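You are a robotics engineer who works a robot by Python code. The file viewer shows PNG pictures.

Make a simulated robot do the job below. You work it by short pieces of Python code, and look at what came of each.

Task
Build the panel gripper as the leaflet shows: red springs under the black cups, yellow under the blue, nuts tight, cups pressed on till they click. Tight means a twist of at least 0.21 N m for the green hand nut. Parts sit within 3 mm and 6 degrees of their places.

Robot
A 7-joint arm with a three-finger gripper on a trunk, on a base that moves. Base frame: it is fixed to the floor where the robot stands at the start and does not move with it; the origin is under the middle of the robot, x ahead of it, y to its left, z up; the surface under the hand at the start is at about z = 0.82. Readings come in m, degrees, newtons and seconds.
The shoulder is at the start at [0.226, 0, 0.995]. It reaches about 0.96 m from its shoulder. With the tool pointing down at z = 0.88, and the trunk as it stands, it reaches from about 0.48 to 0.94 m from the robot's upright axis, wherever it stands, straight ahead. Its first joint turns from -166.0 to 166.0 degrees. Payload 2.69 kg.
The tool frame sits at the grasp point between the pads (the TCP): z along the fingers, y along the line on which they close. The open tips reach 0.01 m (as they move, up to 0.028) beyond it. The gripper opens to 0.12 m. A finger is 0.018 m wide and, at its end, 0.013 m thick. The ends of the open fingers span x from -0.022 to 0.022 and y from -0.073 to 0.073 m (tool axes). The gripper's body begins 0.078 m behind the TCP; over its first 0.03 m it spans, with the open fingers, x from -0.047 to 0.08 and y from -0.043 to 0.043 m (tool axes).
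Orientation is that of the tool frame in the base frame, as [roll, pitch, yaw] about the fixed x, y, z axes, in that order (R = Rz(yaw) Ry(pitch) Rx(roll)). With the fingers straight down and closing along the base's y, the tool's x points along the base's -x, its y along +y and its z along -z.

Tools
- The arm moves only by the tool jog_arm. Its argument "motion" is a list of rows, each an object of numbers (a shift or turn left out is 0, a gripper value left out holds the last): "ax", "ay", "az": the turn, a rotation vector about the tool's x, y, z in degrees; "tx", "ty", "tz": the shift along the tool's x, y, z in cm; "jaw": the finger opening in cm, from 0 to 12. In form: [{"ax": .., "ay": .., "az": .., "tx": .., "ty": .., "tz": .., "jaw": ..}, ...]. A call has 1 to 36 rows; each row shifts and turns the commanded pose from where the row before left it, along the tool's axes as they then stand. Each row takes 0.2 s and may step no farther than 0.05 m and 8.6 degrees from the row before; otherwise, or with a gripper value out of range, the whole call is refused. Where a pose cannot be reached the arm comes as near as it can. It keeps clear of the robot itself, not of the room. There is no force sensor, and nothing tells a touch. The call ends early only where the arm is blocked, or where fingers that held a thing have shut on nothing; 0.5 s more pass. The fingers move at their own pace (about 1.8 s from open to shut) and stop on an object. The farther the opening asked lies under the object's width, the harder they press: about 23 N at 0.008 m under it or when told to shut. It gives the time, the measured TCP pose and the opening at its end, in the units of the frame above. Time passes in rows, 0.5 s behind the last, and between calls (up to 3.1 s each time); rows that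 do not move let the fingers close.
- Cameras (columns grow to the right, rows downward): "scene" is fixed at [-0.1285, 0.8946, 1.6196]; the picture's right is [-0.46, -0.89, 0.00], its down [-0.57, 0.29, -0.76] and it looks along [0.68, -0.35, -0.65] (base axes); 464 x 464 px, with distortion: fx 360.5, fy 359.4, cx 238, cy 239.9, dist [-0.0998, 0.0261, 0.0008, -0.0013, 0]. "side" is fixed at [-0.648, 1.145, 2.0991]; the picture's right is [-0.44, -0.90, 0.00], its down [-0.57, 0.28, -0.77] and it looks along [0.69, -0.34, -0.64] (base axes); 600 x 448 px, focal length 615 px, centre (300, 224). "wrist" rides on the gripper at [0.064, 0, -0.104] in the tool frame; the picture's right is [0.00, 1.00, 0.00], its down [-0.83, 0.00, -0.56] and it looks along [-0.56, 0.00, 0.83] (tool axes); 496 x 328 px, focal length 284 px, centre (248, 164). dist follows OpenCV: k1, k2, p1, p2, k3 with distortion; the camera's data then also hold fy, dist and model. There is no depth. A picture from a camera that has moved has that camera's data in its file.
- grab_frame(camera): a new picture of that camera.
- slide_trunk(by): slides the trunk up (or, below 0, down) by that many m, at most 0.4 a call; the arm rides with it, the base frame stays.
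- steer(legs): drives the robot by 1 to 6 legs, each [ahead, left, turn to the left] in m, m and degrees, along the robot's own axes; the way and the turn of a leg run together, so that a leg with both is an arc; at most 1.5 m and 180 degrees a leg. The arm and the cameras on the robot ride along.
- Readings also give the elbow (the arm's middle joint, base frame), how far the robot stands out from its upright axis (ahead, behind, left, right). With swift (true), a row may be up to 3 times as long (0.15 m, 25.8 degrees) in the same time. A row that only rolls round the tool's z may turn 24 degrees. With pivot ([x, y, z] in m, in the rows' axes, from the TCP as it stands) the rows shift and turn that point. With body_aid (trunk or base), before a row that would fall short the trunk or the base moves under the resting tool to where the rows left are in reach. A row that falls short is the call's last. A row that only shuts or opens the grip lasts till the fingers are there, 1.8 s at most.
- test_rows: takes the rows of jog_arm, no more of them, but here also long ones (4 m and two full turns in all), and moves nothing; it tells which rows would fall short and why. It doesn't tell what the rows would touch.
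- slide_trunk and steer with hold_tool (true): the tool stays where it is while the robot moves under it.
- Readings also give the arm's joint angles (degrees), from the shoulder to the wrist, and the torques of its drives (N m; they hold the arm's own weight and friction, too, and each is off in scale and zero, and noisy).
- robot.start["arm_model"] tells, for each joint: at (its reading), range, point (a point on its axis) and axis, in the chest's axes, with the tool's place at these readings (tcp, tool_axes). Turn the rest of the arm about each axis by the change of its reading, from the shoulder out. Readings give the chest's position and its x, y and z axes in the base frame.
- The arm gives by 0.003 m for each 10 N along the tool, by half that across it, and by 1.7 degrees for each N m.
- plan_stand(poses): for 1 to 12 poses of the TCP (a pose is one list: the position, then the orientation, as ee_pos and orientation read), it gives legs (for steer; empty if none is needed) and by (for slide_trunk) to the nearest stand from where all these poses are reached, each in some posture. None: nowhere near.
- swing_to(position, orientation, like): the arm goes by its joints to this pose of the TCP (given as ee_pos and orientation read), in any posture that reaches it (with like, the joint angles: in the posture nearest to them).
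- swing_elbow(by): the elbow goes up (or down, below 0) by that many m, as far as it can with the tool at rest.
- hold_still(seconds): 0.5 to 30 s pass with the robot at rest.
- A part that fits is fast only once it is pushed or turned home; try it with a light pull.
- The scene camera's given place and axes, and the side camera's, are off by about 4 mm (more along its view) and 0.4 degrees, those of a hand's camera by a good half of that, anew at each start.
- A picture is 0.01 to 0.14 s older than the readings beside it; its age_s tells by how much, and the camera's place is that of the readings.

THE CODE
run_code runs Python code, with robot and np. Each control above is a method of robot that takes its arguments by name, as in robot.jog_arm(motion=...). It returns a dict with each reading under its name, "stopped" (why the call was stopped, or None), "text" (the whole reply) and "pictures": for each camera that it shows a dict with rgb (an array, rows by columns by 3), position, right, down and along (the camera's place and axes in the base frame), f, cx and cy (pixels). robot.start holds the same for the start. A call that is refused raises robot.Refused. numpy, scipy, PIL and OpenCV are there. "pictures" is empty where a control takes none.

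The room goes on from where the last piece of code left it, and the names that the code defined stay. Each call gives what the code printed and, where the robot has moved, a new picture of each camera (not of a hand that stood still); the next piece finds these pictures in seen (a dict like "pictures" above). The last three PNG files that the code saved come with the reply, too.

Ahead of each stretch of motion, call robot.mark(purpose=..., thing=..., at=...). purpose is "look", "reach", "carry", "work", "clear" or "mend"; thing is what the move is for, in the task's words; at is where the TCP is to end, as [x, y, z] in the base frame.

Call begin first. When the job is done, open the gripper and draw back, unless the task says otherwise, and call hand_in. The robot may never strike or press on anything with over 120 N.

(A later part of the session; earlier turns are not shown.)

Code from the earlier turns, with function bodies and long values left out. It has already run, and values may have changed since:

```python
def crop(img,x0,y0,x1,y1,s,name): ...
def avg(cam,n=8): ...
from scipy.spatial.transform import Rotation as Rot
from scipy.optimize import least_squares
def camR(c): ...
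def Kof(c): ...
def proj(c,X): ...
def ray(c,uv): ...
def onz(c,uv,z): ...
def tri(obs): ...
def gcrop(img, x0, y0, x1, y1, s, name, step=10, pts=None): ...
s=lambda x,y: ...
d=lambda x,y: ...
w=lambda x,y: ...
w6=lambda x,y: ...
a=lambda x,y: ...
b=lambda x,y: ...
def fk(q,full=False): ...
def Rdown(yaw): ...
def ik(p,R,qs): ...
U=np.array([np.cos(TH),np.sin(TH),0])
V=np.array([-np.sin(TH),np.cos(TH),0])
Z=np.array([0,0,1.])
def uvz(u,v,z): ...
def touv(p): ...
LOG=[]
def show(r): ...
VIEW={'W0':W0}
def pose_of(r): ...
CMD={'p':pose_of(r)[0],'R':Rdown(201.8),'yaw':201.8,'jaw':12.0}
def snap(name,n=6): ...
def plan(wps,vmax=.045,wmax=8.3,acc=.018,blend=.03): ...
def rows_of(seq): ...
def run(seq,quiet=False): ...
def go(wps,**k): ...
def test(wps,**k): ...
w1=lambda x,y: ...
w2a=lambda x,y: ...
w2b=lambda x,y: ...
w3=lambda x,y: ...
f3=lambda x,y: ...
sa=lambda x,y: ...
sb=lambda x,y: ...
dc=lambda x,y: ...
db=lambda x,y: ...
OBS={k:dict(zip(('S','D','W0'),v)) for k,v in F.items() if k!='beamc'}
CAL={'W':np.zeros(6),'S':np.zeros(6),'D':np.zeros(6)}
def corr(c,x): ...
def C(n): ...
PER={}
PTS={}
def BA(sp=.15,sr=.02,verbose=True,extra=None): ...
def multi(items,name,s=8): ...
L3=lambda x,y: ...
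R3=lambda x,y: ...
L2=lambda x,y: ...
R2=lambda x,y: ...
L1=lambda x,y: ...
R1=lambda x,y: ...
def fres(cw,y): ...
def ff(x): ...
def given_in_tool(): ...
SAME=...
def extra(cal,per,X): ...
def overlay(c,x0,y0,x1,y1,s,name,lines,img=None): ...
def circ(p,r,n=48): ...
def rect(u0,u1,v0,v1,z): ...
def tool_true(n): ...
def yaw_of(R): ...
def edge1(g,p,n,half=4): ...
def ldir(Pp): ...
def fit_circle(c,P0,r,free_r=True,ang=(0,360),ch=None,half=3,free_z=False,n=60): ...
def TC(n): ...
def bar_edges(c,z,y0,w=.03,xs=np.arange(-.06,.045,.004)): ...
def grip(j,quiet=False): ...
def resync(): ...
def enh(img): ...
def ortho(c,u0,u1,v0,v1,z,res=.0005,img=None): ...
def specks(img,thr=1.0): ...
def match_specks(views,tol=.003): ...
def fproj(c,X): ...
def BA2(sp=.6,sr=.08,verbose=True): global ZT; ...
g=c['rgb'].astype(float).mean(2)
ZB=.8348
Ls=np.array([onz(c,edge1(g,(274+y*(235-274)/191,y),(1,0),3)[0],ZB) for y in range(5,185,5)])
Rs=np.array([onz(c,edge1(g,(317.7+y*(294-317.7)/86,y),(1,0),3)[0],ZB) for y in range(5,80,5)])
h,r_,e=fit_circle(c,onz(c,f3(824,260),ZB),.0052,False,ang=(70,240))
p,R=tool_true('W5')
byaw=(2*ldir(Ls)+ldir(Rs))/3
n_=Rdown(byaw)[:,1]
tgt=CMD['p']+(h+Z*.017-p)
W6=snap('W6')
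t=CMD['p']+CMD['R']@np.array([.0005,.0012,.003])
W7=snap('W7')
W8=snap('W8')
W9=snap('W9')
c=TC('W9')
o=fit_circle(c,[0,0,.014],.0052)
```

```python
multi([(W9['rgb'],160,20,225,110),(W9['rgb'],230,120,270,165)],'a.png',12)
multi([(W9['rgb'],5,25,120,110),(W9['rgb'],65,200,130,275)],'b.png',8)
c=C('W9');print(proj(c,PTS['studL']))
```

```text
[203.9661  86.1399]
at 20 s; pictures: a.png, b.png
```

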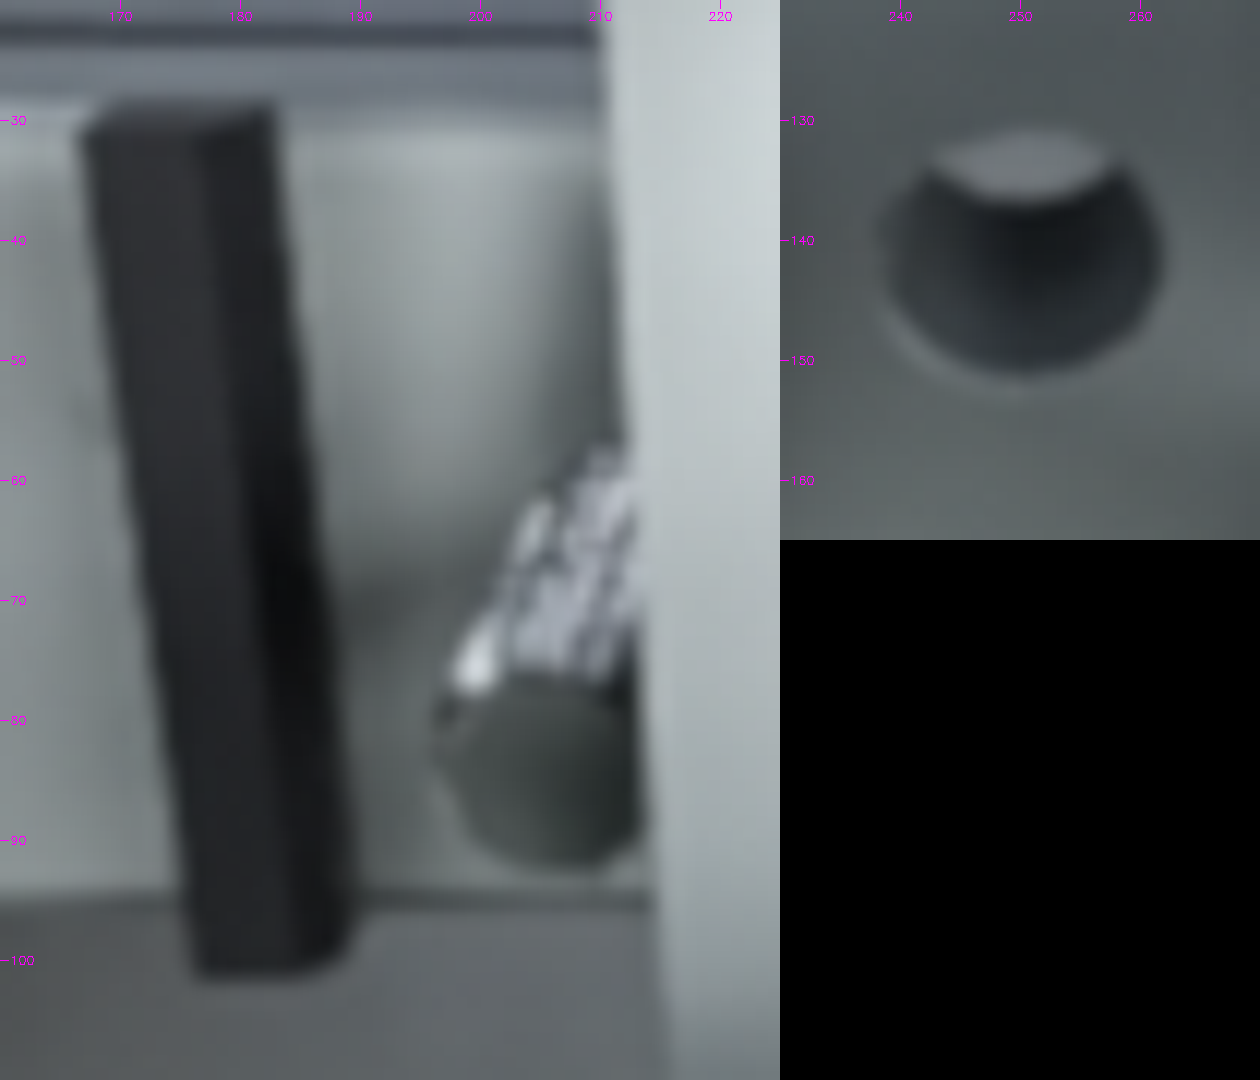

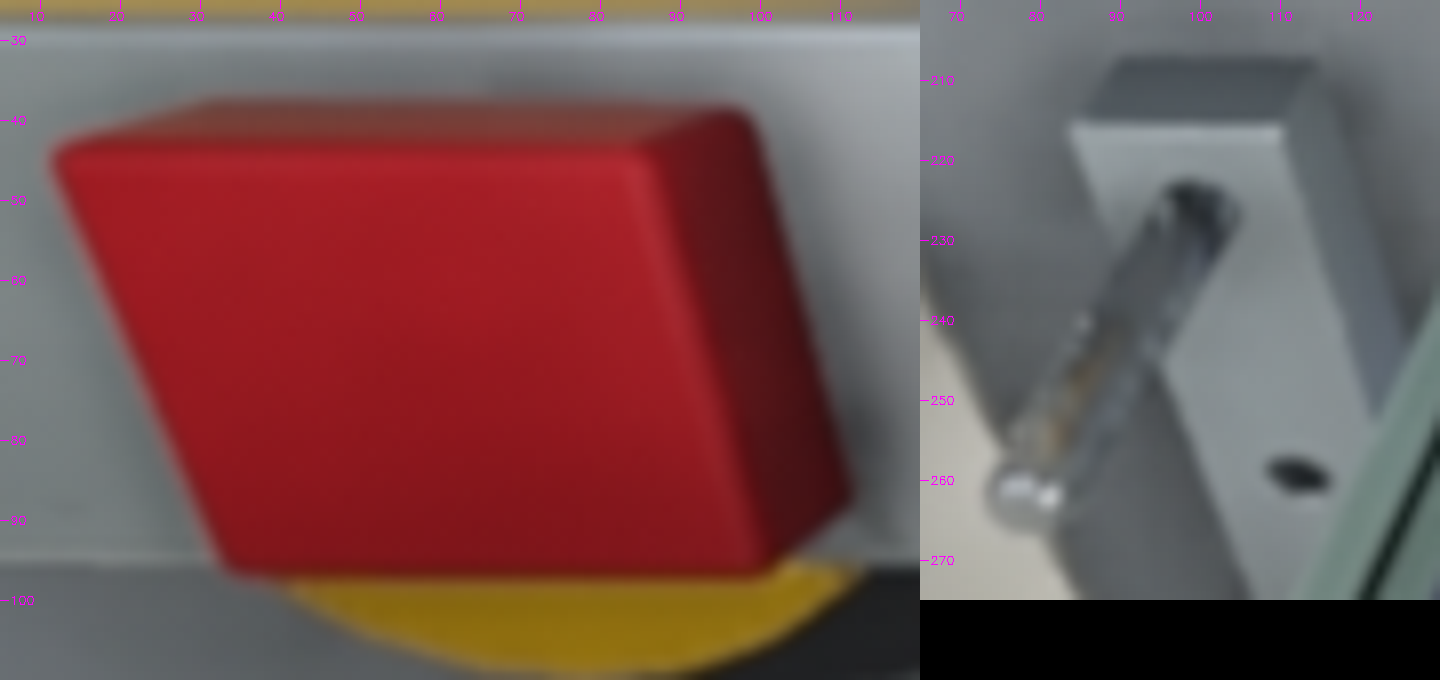

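```python
b9=lambda x,y:(5+x/8,25+y/8);c9=lambda x,y:(65+(x-920)/8,200+y/8)
OBS['studL']['W9']=(206.2,84.7)
OBS['r1']['W9']=b9(765,577);OBS['r2']['W9']=b9(645,150);OBS['r3']['W9']=b9(48,152);OBS['r4']['W9']=b9(224,576)
OBS['Shole']['W9']=c9(1298,475);OBS['Sc2']['W9']=c9(1282,124);OBS['Sc3']['W9']=c9(1068,122);OBS['Sp2top']['W9']=c9(1023,500)
OBS['rb1']=dict(W9=(166.2,31),W2=w2a(404,599));OBS['rb2']=dict(W9=(176,102),W2=w2a(698,799));OBS['rb3']=dict(W9=(183,28.3),W2=w2a(456,524))
SAME.append(['rb1','rb2']);SAME[8].append('rb3')
WV=['W2','W3','W4','W5','W6','W8','W9']
match_specks(WV,.003);BA2()
c=C('W9');sl=PTS['studL']
overlay(c,160,20,225,110,12,'a.png',[circ(sl,.00425),(circ(sl-Z*.001,.005),(255,255,0)),circ([*sl[:2],PTS['bc1'][2]],.005)])
c=TC('W9');overlay(c,230,115,270,160,20,'b.png',[circ([.0006,0,.014],.00525),circ([.0006,0,.029],.00525)])
p,R=tool_true('W9');print(touv(p),touv(p-CMD['p']),np.degrees(Rot.from_matrix(R@CMD['R'].T).as_rotvec()),R.T@(sl-p))
```

```text
48 {'W2': 13, 'W3': 25, 'W4': 23, 'W5': 20, 'W6': 20, 'W8': 23, 'W9': 17}
W0 14 med 0.1 [] [-0.05  0.12 -0.13  0.01 -0.04  0.08]
W1 16 med 0.28 [('studL', [0.0, 1.6]), ('r2', [-1.5, 0.4])] [-0.27  0.33 -0.04  0.04  0.02 -0.02]
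W2 33 med 0.12 [('sp9', [0.2, 0.9])] [-0.46 -0.03 -0.44  0.02 -0.01  0.09]
W3 32 med 0.12 [('Lp2top', [-0.3, -0.8]), ('sp16', [-0.2, 1.0]), ('sp23', [-0.9, -0.6])] [-0.49 -0.17 -0.13  0.1  -0.11 -0.24]
W4 24 med 0.08 [] [ 0.24 -1.1  -0.12 -0.1   0.06  0.  ]
W5 26 med 0.08 [] [-0.13  0.23 -1.4  -0.06  0.01  0.  ]
W6 20 med 0.12 [] [ 0.37  0.12  0.37 -0.1  -0.04  0.07]
W8 23 med 0.09 [('sp44', [2.8, 0.3])] [-0.66  0.14  0.81  0.1   0.06 -0.01]
W9 29 med 0.12 [('sp35', [0.4, -1.2])] [ 0.25  0.19  1.1  -0.02 -0.   -0.  ]
S 29 med 0.14 [('r2', [-0.0, -0.8])] []
D 28 med 0.11 [] []
W [-0.376  -2.1379  1.2118  0.1118 -0.1502 -0.0824] sd [0.279  0.5684 0.8386 0.0434 0.0491 0.0466] table 0.8188522618033458
m1 [0.859  0.2705 0.825 ]
m2 [0.5197 0.2725 0.825 ]
m3 [ 0.5197 -0.0283  0.825 ]
m4 [ 0.8591 -0.0297  0.825 ]
nutA [0.8146 0.2224 0.8474]
nutB [0.607  0.046  0.8474]
blk1 [0.7834 0.1574 0.8627]
blk2 [0.7824 0.0134 0.8627]
blu1 [0.6836 0.1677 0.8629]
blu2 [0.6091 0.1803 0.8629]
red1 [0.7344 0.2324 0.8649]
red2 [0.7209 0.0741 0.8649]
yel1 [0.6917 0.2344 0.8655]
yel2 [0.6863 0.0158 0.8655]
Lhole [0.9122 0.6065 0.8348]
Shole [0.9426 0.4294 0.8348]
Lc2 [0.8841 0.4926 0.8348]
Lc1 [0.9095 0.7235 0.8348]
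Sc2 [0.865  0.4471 0.8348]
Sc3 [0.8639 0.4164 0.8348]
Sc1 [1.022  0.4415 0.8348]
Lp2top [0.9005 0.5062 0.8871]
Sp2top [0.8804 0.4308 0.8871]
studL [0.6757 0.5868 0.9412]
bc1 [0.6946 0.6212 0.9032]
bc2 [0.6567 0.6213 0.9032]
r1 [0.6898 0.5226 0.9199]
r2 [0.6612 0.523  0.9199]
r3 [0.6611 0.4843 0.9199]
r4 [0.69   0.4836 0.9199]
rb1 [0.6562 0.5634 0.9108]
rb2 [0.6961 0.563  0.9108]
rb3 [0.6562 0.5709 0.9032]
[0.6962 0.6082 0.9759] [-0.0008 -0.0008 -0.0001] [ 0.2331  0.2145 -0.1764] [ 0.0204 -0.0216  0.0346]
at 20 s; pictures: a.png, b.png
```

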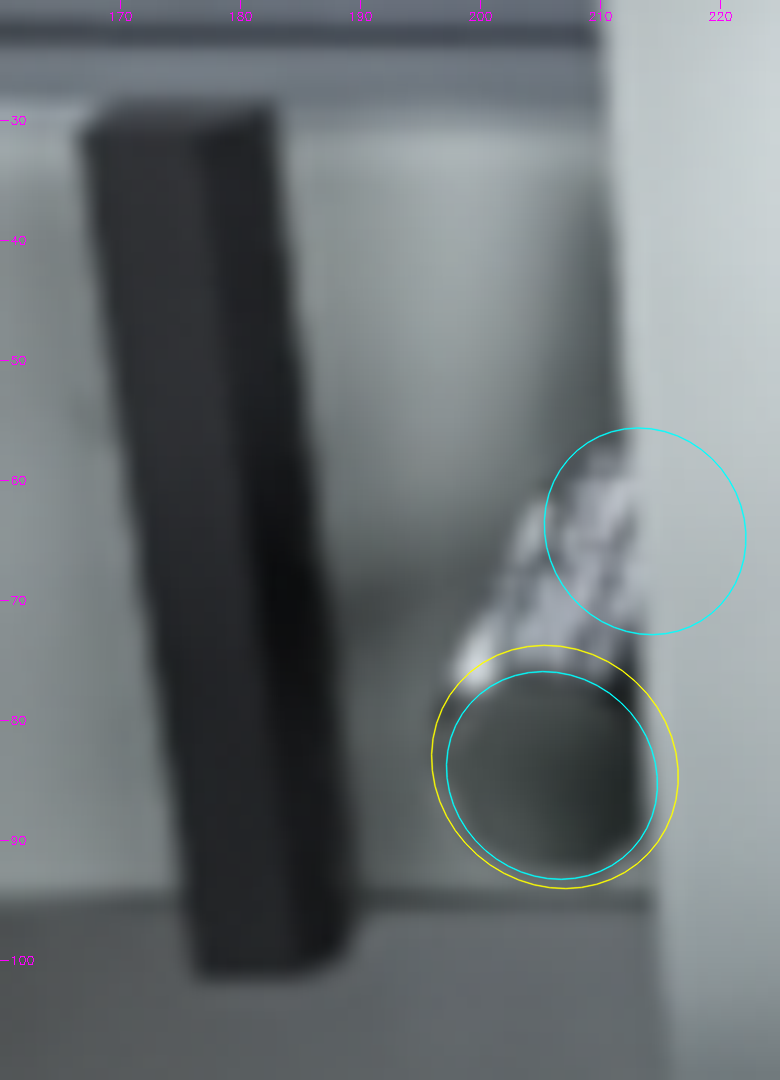

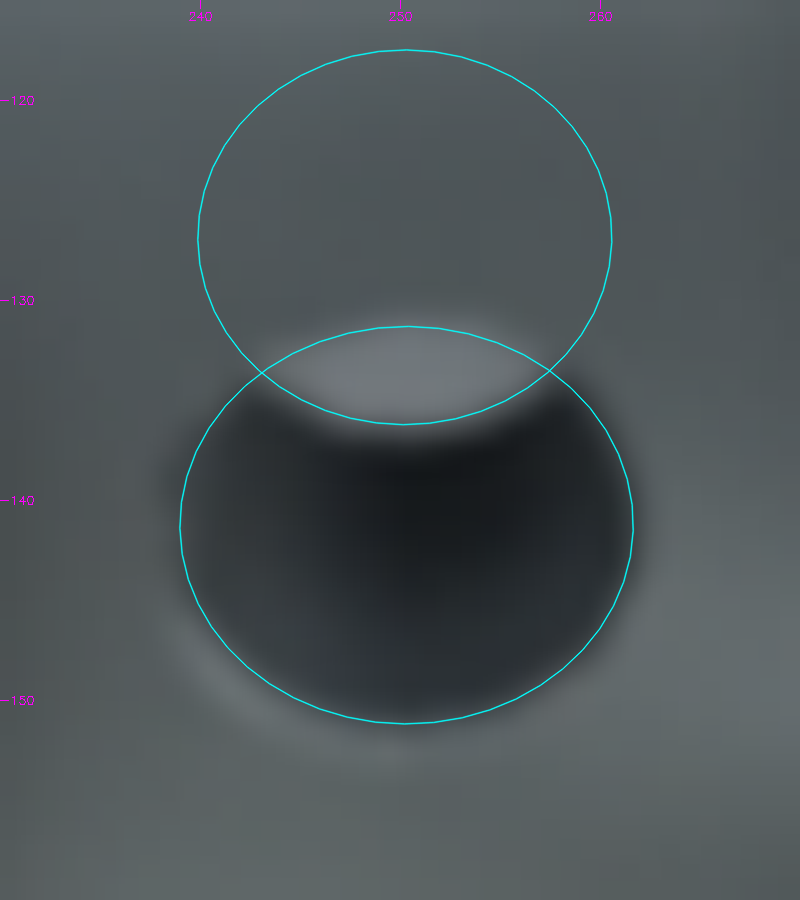

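```python
del OBS['studL']['W1']
# edges: (axis the edge measures, coordinate, z, span along the other axis, channel weights)
EDG={'redfar':[0,.690,.9199,(.490,.517),(1,-1,0)],'redleft':[1,.484,.9199,(.666,.686),(1,-1,0)],'redright':[1,.523,.9032,(.666,.686),(0,1,0)],
 'ribl':[1,.5632,.9108,(.660,.692),(.33,.33,.33)],'ribr':[1,.5709,.9032,(.660,.692),(.33,.33,.33)],'ribfar':[0,.6961,.9108,(.565,.568),(.33,.33,.33)],'ribnear':[0,.6562,.9032,(.566,.569),(.33,.33,.33)]}
def edge_meas(c,e,half=3.5):
    ax,co,z,sp,ch=e;g=c['rgb'].astype(float)@np.array(ch);o=[]
    for t in np.linspace(*sp,9):
        X=uvz(co,t,z) if ax==0 else uvz(t,co,z);a_=proj(c,X);n_=proj(c,X+.001*(U,V)[ax])-a_;n_/=np.linalg.norm(n_)
        if not(5<a_[0]<491 and 5<a_[1]<310): continue
        q,s_=edge1(g,a_,n_,half);o.append((t,touv(onz(c,q,z))[ax],s_))
    if not o: return np.full(3,np.nan)
    o=np.array(o);return np.array([np.median(o[:,1]),np.std(o[:,1]),np.median(o[:,2])])
def locate(n,tol=3.5):
    PER[n]=np.zeros(6);sp=specks(VIEW[n]['rgb']);X=np.array([PTS[k] for k in OBS if k.startswith('sp')]);c=C(n)
    X=X[(X-c['position'])@c['along']>.05];uv=fproj(c,X)
    if len(sp)==0: print(n,'no specks');return
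    D=np.linalg.norm(uv[:,None]-sp[None,:,:2],axis=2);ok=D.min(1)<tol;X=X[ok];m=sp[D.argmin(1)[ok],:2]
    f=lambda x:np.r_[(fproj(corr(VIEW[n],CAL['W']+x),X)-m).ravel()/.25,x/np.r_[[.6]*3,[.08]*3]]
    s_=least_squares(f,np.zeros(6),loss='soft_l1',f_scale=2);PER[n]=s_.x;print(n,'specks',ok.sum(),'per',s_.x.round(2),'med',np.median(abs(s_.fun[:-6])*.25).round(2) if ok.any() else None)
c=C('W9')
for k,e in EDG.items():
    m=edge_meas(c,e);print(k,m);e[1]=m[0]
print('slot dir',[edge_meas(c,[0,.6562,.9032,s_,(.33,.33,.33)],2)[0] for s_ in((.46,.47),(.55,.56))])
SL=uvz(.676,.5865,.9408)
p,R=tool_true('W9');hb=p+R@np.array([.0006,0,.029]);dl=SL+Z*.003-hb;print(touv(dl))
go([(CMD['p']+dl,202.18,None,.012)],acc=.007)
W10=snap('W10');locate('W10');c=C('W10')
for k,e in EDG.items():
    m=edge_meas(c,e);print(k,((m[0]-e[1])*1000).round(2),m[1:])
p,R=tool_true('W10');hb=p+R@np.array([.0006,0,.029]);print('stud-hole',touv(SL-hb)*1000,yaw_of(R))
gcrop(W10['rgb'],130,30,340,180,6,'a.png')
```

```text
redfar [ 0.6897  0.     19.581 ]
redleft [ 0.4839  0.     32.649 ]
redright [ 0.5225  0.0001 24.5868]
ribl [ 0.5633  0.0001 38.0878]
ribr [ 0.5707  0.0001 31.7073]
ribfar [ 0.696   0.     27.4246]
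ribnear [ 0.656   0.     22.5286]
slot dir [np.float64(nan), np.float64(0.6561497046407234)]
[-0.0195 -0.0219 -0.0031]
t 20.9 stopped None pos [0.4076, 0.7973, 0.9742] ori [180.0, -0.5, -157.8] open 0.0299
  q [20.1, 106.9, -69.9, 106.2, -67.1, 103.5, -88.4] tau [-0.41, 16.92, 11.06, -3.62, 0.06, 0.04, -0.13] elbow [0.5163, 0.468, 1.1109] base [-0.0318, 0.3351, 21.8] chest [0.0851, 0.3873, 0.9955]
  rows 4 cmd uv [0.6775 0.5871 0.9729] err mm(uvz) [-0.9 -0.6  1.3] deg [-0.19  0.46  0.02]
W10 specks 10 per [-0.57 -1.08  0.56  0.1  -0.01 -0.02] med 0.11
redfar 0.19 [ 0.0002 20.3087]
redleft -0.24 [ 0.0001 26.4837]
redright 0.06 [ 0.0001 13.7504]
ribl 0.24 [ 0.0006 40.521 ]
ribr -0.43 [0.0011 1.0159]
ribfar -0.94 [0.0012 3.1313]
ribnear 0.52 [0.0009 0.9769]
stud-hole [ 0.6424 -0.618  -4.6366] 202.09610575460434
at 21 s; pictures: scene, wrist, side, a.png
```

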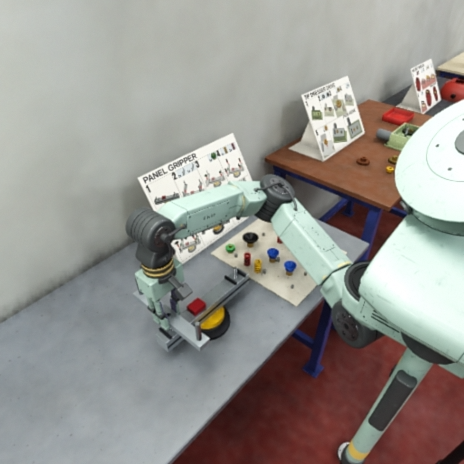

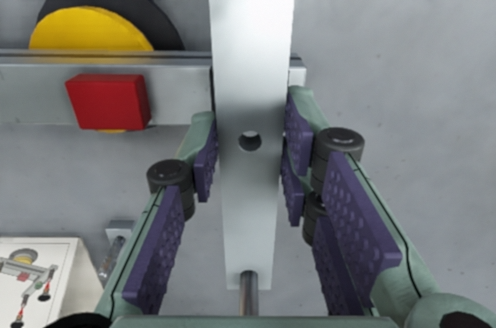

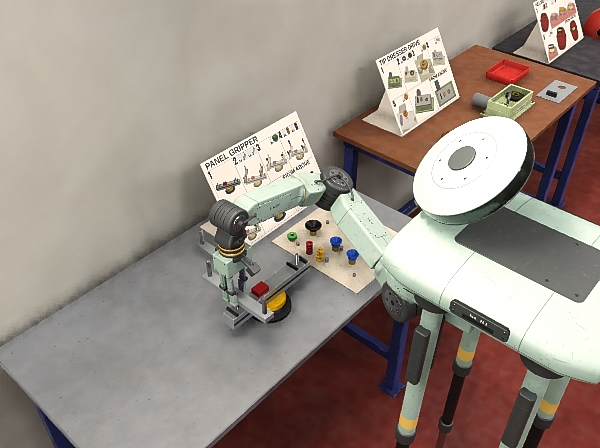

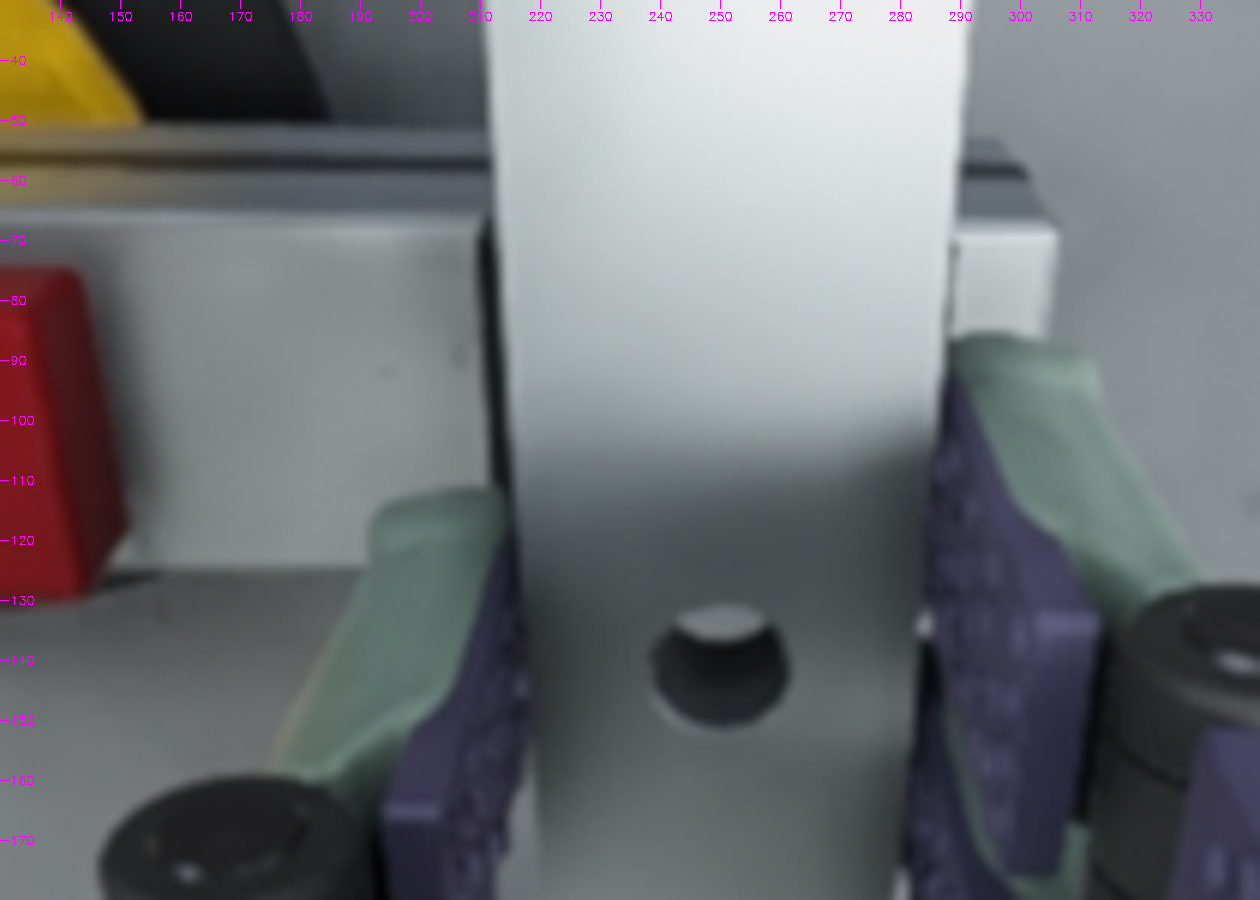

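```python
t=CMD['p']+uvz(.0007,-.0006,0)
run([(t-Z*z,CMD['yaw'],0.) for z in(.001,.0025,.004,.006,.008,.010)])
W11=snap('W11');locate('W11');c=TC('W11');o=fit_circle(c,[0,0,.014],.0052);print(o,bar_edges(c,.014,o[0][1],xs=np.r_[np.arange(-.07,-.03,.004),np.arange(.03,.06,.003)]))
p,R=tool_true('W11');hb=p+R@np.array([.0006,0,.029]);print('stud-hole',touv(SL-hb)*1000,yaw_of(R))
multi([(W10['rgb'],180,50,320,320),(W11['rgb'],180,50,320,320)],'a.png',5)
```

```text
t 22.4 stopped None pos [0.4087, 0.7981, 0.964] ori [180.0, -0.5, -157.8] open 0.0299
  q [20.4, 106.1, -70.8, 107.1, -68.0, 102.7, -88.4] tau [0.02, 16.63, 11.53, -3.43, -0.18, -0.1, -0.06] elbow [0.5214, 0.467, 1.1072] base [-0.0318, 0.3351, 21.8] chest [0.0851, 0.3873, 0.9955]
  rows 6 cmd uv [0.6782 0.5865 0.9629] err mm(uvz) [-0.2  0.3  1.1] deg [-0.19  0.46  0.02]
W11 specks 8 per [ 0.33  0.84  0.23 -0.03  0.03  0.08] med 0.08
(array([0.0005, 0.    , 0.014 ]), np.float64(0.005198306648589524), np.float64(0.04755446667432635)) {'y': np.float64(-3.851623168311773e-05), 'w': np.float64(0.030133786485246703), 'ang': np.float64(-0.023066028238385064), 'dw': np.float64(0.00013722633429868374)}
stud-hole [-0.1513  0.2659  5.4332] 202.1778996245267
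at 22 s; pictures: scene, wrist, side, a.png
```

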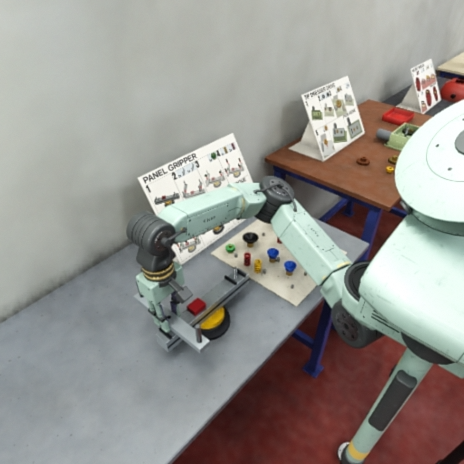

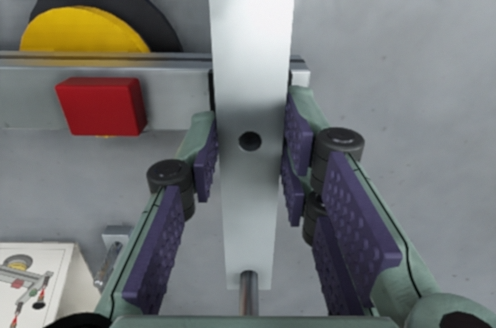

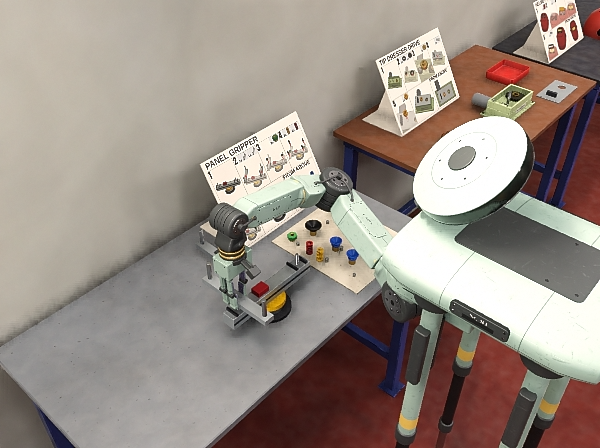

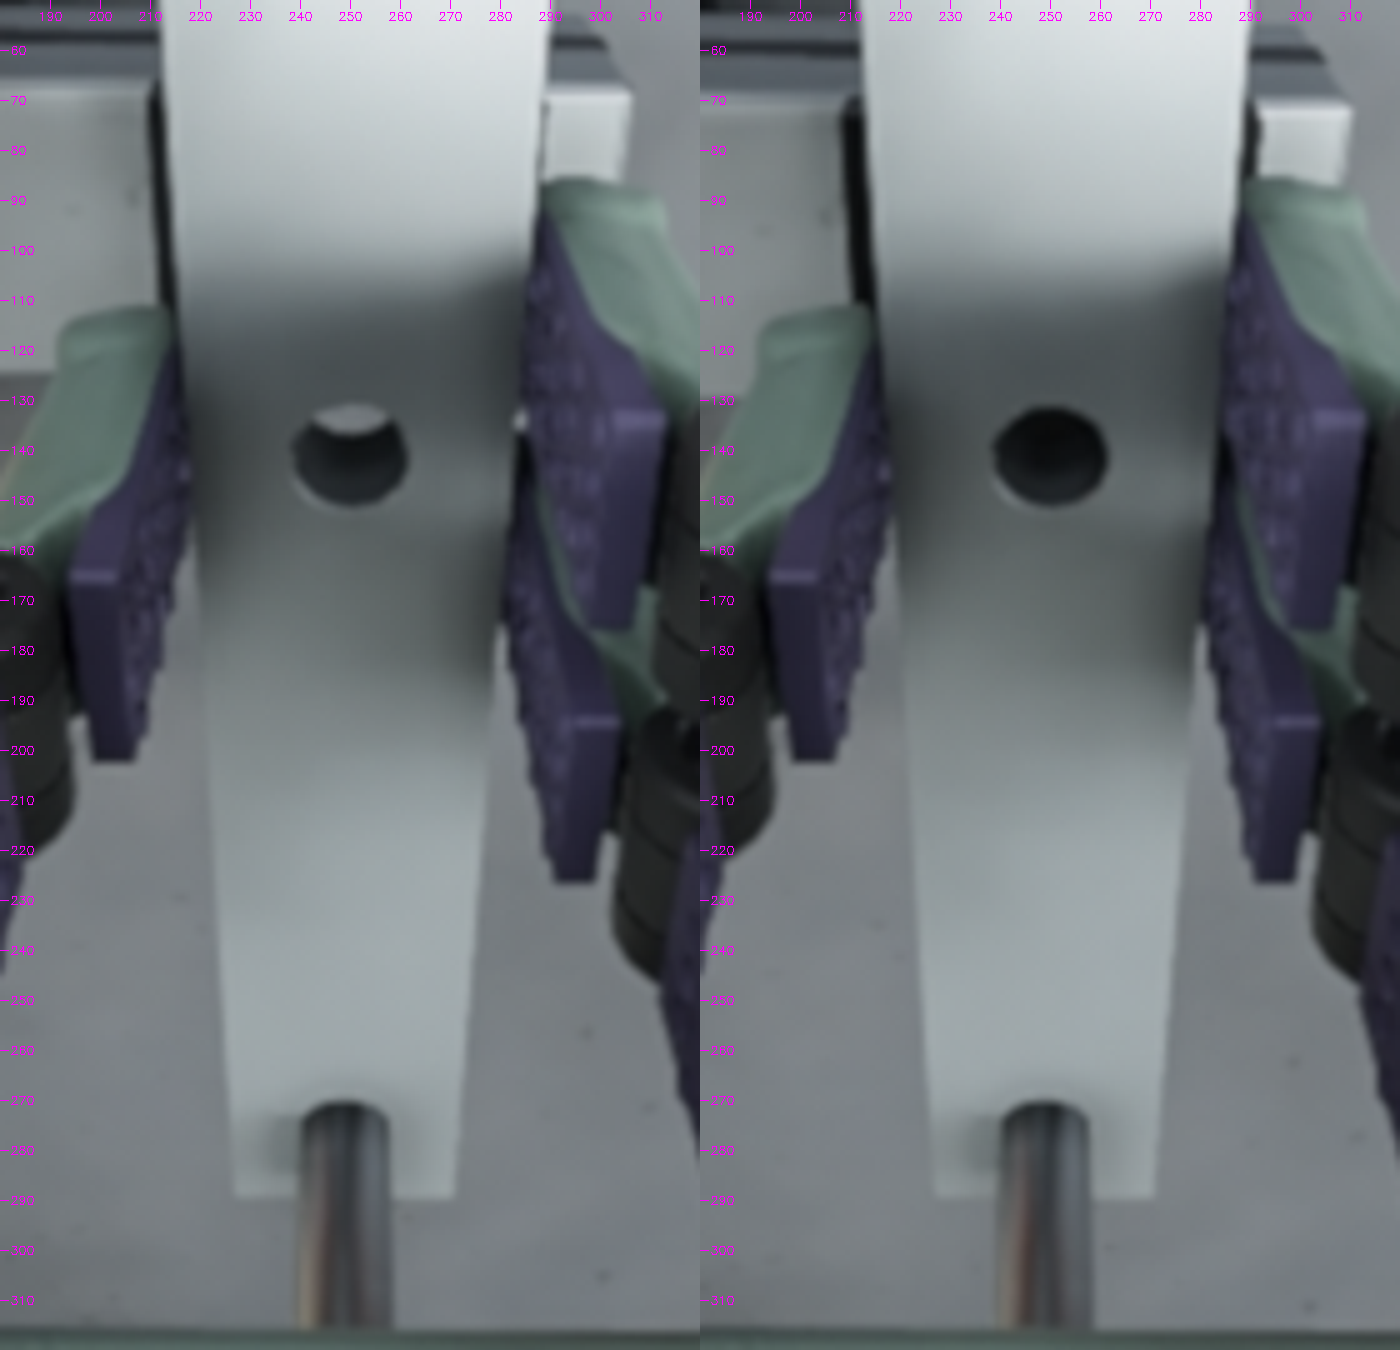

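```python
go([(CMD['p']-Z*.0255,None,None,.006)],acc=.005)
W12=snap('W12');locate('W12');c=TC('W12');print(bar_edges(c,.014,0,xs=np.r_[np.arange(-.07,-.03,.004),np.arange(.03,.06,.003)]),touv(tool_true('W12')[0]))
robot.mark(purpose='clear',thing='long cross bar',at=list(CMD['p']+Z*.07))
grip(4.2)
W13=snap('W13');locate('W13');c=TC('W13');print(bar_edges(c,.021,0,xs=np.r_[np.arange(-.07,-.03,.004),np.arange(.03,.06,.003)]),touv(tool_true('W13')[0]))
multi([(W12['rgb'],170,50,330,320),(W13['rgb'],170,50,330,320)],'a.png',4)
```

```text
t 23.7 stopped None pos [0.4088, 0.7972, 0.9415] ori [179.8, -0.2, -157.7] open 0.0299
  q [20.9, 104.4, -72.6, 109.2, -70.0, 100.9, -88.0] tau [0.78, 14.68, 8.32, -2.38, -0.53, 0.31, -0.11] elbow [0.5239, 0.4635, 1.0966] base [-0.0318, 0.3351, 21.8] chest [0.0847, 0.387, 0.9957]
  rows 5 cmd uv [0.6782 0.5865 0.9374] err mm(uvz) [-0.5 -0.5  4.1] deg [0.11 0.26 0.12]
W12 specks 8 per [-0.29 -0.36  0.32  0.14 -0.    0.02] med 0.16
{'y': np.float64(-4.791147032901649e-05), 'w': np.float64(0.030122610112163686), 'ang': np.float64(-0.005155186638140151), 'dw': np.float64(0.000338784605571949)} [0.6768 0.5856 0.9414]
t 24.5 stopped None pos [0.4096, 0.796, 0.9411] ori [179.9, 0.1, -157.7] open 0.0416
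  q [21.0, 104.4, -72.6, 109.4, -70.2, 100.9, -88.0] tau [-0.96, 15.54, 9.17, -2.94, -0.6, -0.38, 0.01] elbow [0.5224, 0.4644, 1.096] base [-0.0318, 0.3351, 21.8] chest [0.0848, 0.3868, 0.9956]
  rows 1 cmd uv [0.6782 0.5865 0.9374] err mm(uvz) [-0.2 -1.9  3.7] deg [ 0.13 -0.05  0.12]
W13 specks 9 per [ 0.43 -0.13 -0.53 -0.    0.05  0.09] med 0.1
{'y': np.float64(0.00044254766362971255), 'w': np.float64(0.029277068222680724), 'ang': np.float64(-0.05966980948509085), 'dw': np.float64(-0.010732055116739515)} [0.6774 0.5846 0.9408]
at 25 s; pictures: scene, wrist, side, a.png
```

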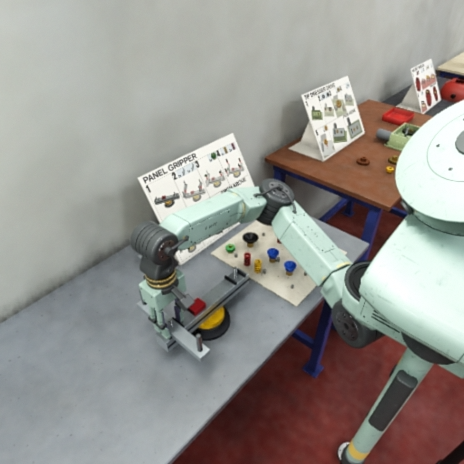

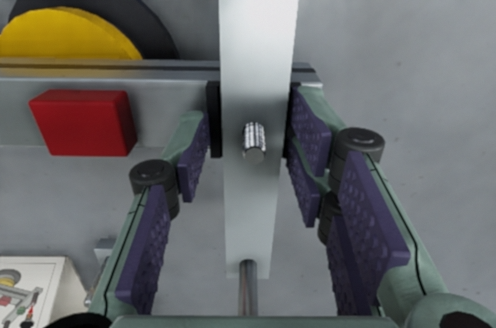

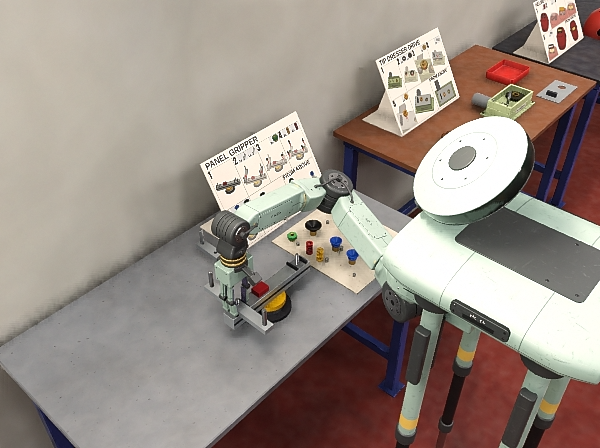

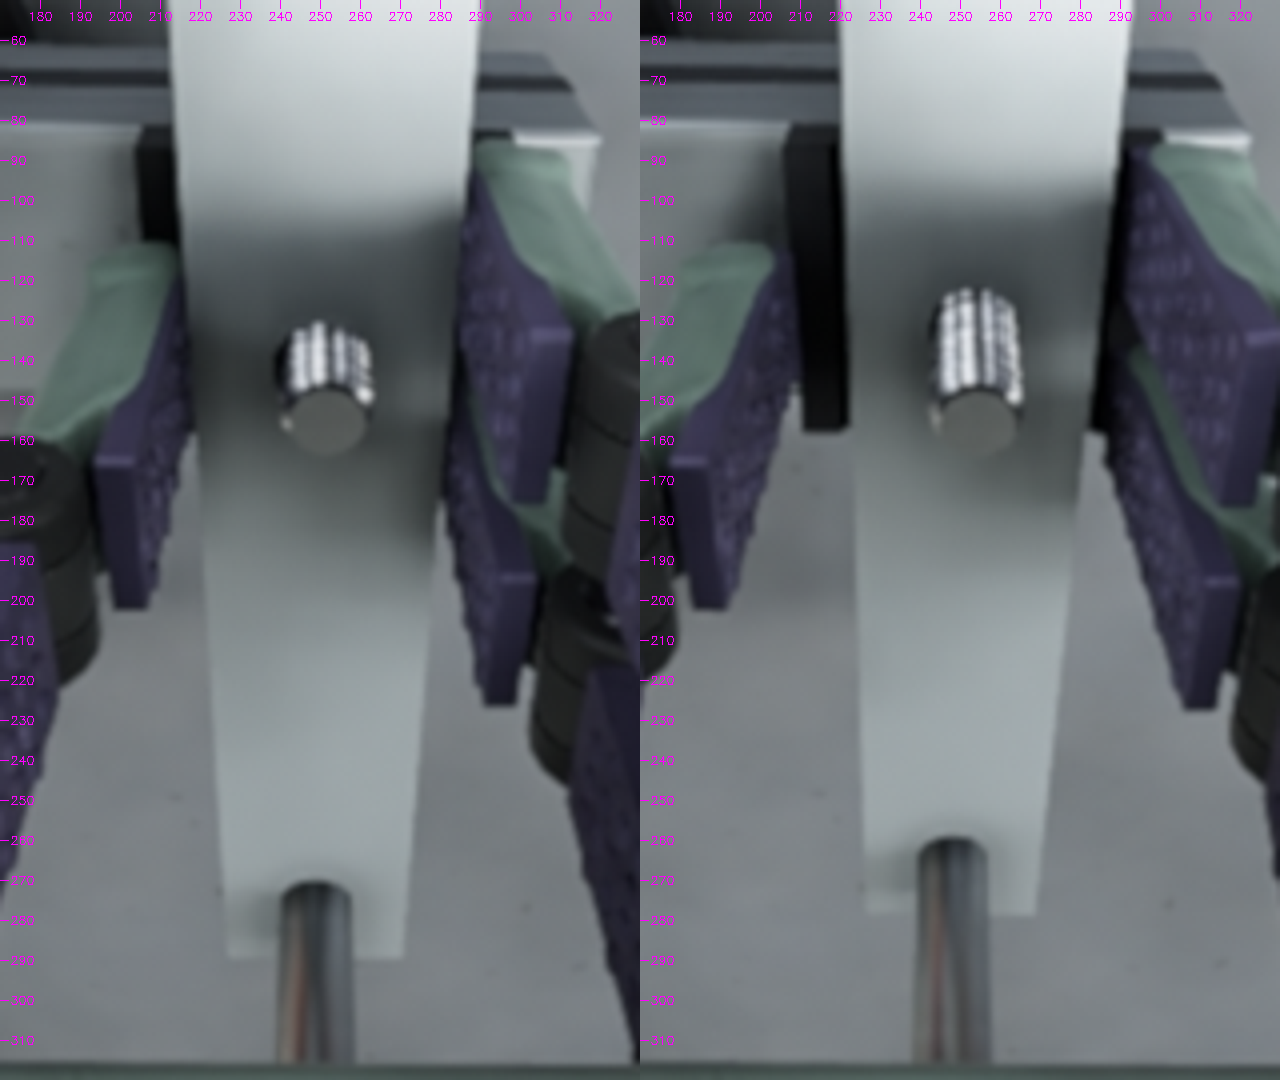

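```python
print(touv(tri([(C('S'),sa(1155,303)),(C('W1'),w1(176,561)),(C('W2'),w2b(925,473)),(C('W9'),f3(176,677))])[0]))
print(touv(tri([(C('S'),sa(788,48)),(C('W1'),w1(279,802))])[0]))
for z in(1.06,1.07,1.08):print(touv(onz(C('S'),(137.7,177.7),z)),touv(onz(C('D'),(199.5,164.5),z)))
def armcheck(p,yaw,qs=None):
    l=LOG[-1];A=np.array(l['chest axes']);cp=np.array(l['chest position'])
    q,e=ik(A@(p-cp),A@Rdown(yaw),np.array(l['joint angles'] if qs is None else qs));pts=fk(q,True)[2]@A+cp
    print(q.round(0),round(e,1),'elbow',touv(pts[3]),'wrist',touv(pts[5]));return q
armcheck(PTS['Shole']+Z*.015,200)
test([(CMD['p']+Z*.075,None,4.6),(uvz(.90,.45,1.0),200,None),(PTS['Shole']+Z*.09,None,4.4),(PTS['Shole']+Z*.016,None,None)])
```

```text
[0.8926 0.3711 0.8232]
[1.0781 0.3741 0.8281]
[1.081  0.3469 1.06  ] [1.0715 0.3503 1.06  ]
[1.0656 0.3563 1.07  ] [1.0595 0.3595 1.07  ]
[1.0503 0.3657 1.08  ] [1.0475 0.3687 1.08  ]
[  25.   97.  -86.   69.  -85.   96. -134.] 0.0 elbow [0.6613 0.2059 1.0426] wrist [0.9426 0.4294 1.0852]
13 every row is in reach
at 25 s; pictures: scene, wrist, side
```

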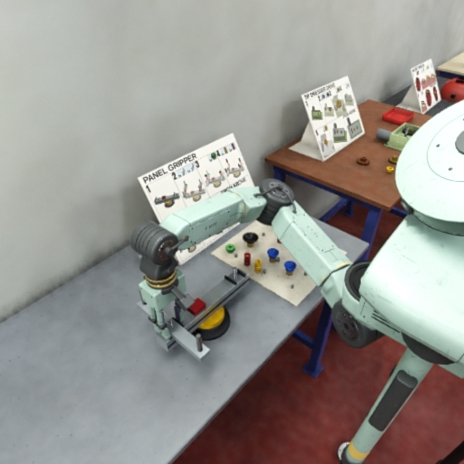

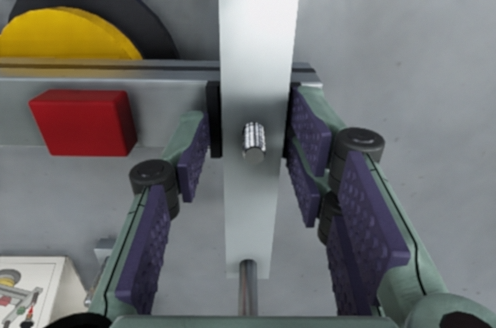

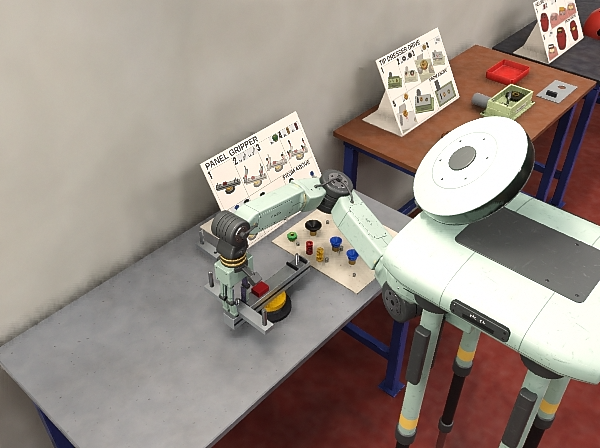

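```python
robot.mark(purpose='reach',thing='short cross bar',at=list(PTS['Shole']+Z*.015))
go([(CMD['p']+Z*.07,None,4.2),(uvz(.80,.50,1.01),201,None),(PTS['Shole']+Z*.125+V*.003,200,None),(PTS['Shole']+Z*.07,None,None,.02)],vmax=.04,blend=.04)
W14=snap('W14');locate('W14');p,R=tool_true('W14');c=TC('W14');hh=R.T@(PTS['Shole']-p)
o=fit_circle(c,hh,.0052);print(hh,o,bar_edges(c,hh[2],o[0][1],xs=np.arange(-.05,.05,.004)))
gcrop(W14['rgb'],0,0,496,328,3,'a.png',20)
D1=avg('side');gcrop(D1['rgb'],190,240,320,345,9,'b.png')
```

```text
t 27.7 stopped None pos [0.7131, 0.7516, 0.905] ori [-179.9, 0.0, -160.1] open 0.0416
  q [24.0, 100.9, -82.7, 66.0, -82.8, 101.1, -134.8] tau [-0.29, 23.29, 9.8, -0.23, -0.05, -0.17, -0.05] elbow [0.5316, 0.4444, 1.0688] base [-0.0318, 0.3351, 21.8] chest [0.0858, 0.3875, 0.9947]
  rows 14 cmd uv [0.9426 0.4294 0.9048] err mm(uvz) [0.1 0.3 0.2] deg [-0.09 -0.03 -0.1 ]
W14 specks 6 per [-0.85  0.2  -0.11 -0.01 -0.07  0.04] med 0.11
[-0.0014  0.0004  0.0702] (array([-0.0015,  0.0008,  0.0702]), np.float64(0.005041419081305874), np.float64(0.0558300082953659)) {'y': np.float64(0.0007103453339723518), 'w': np.float64(0.030334123845050402), 'ang': np.float64(-0.520385321872803), 'dw': np.float64(-0.001985129115293782)}
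at 28 s; pictures: scene, wrist, side, a.png, b.png
```

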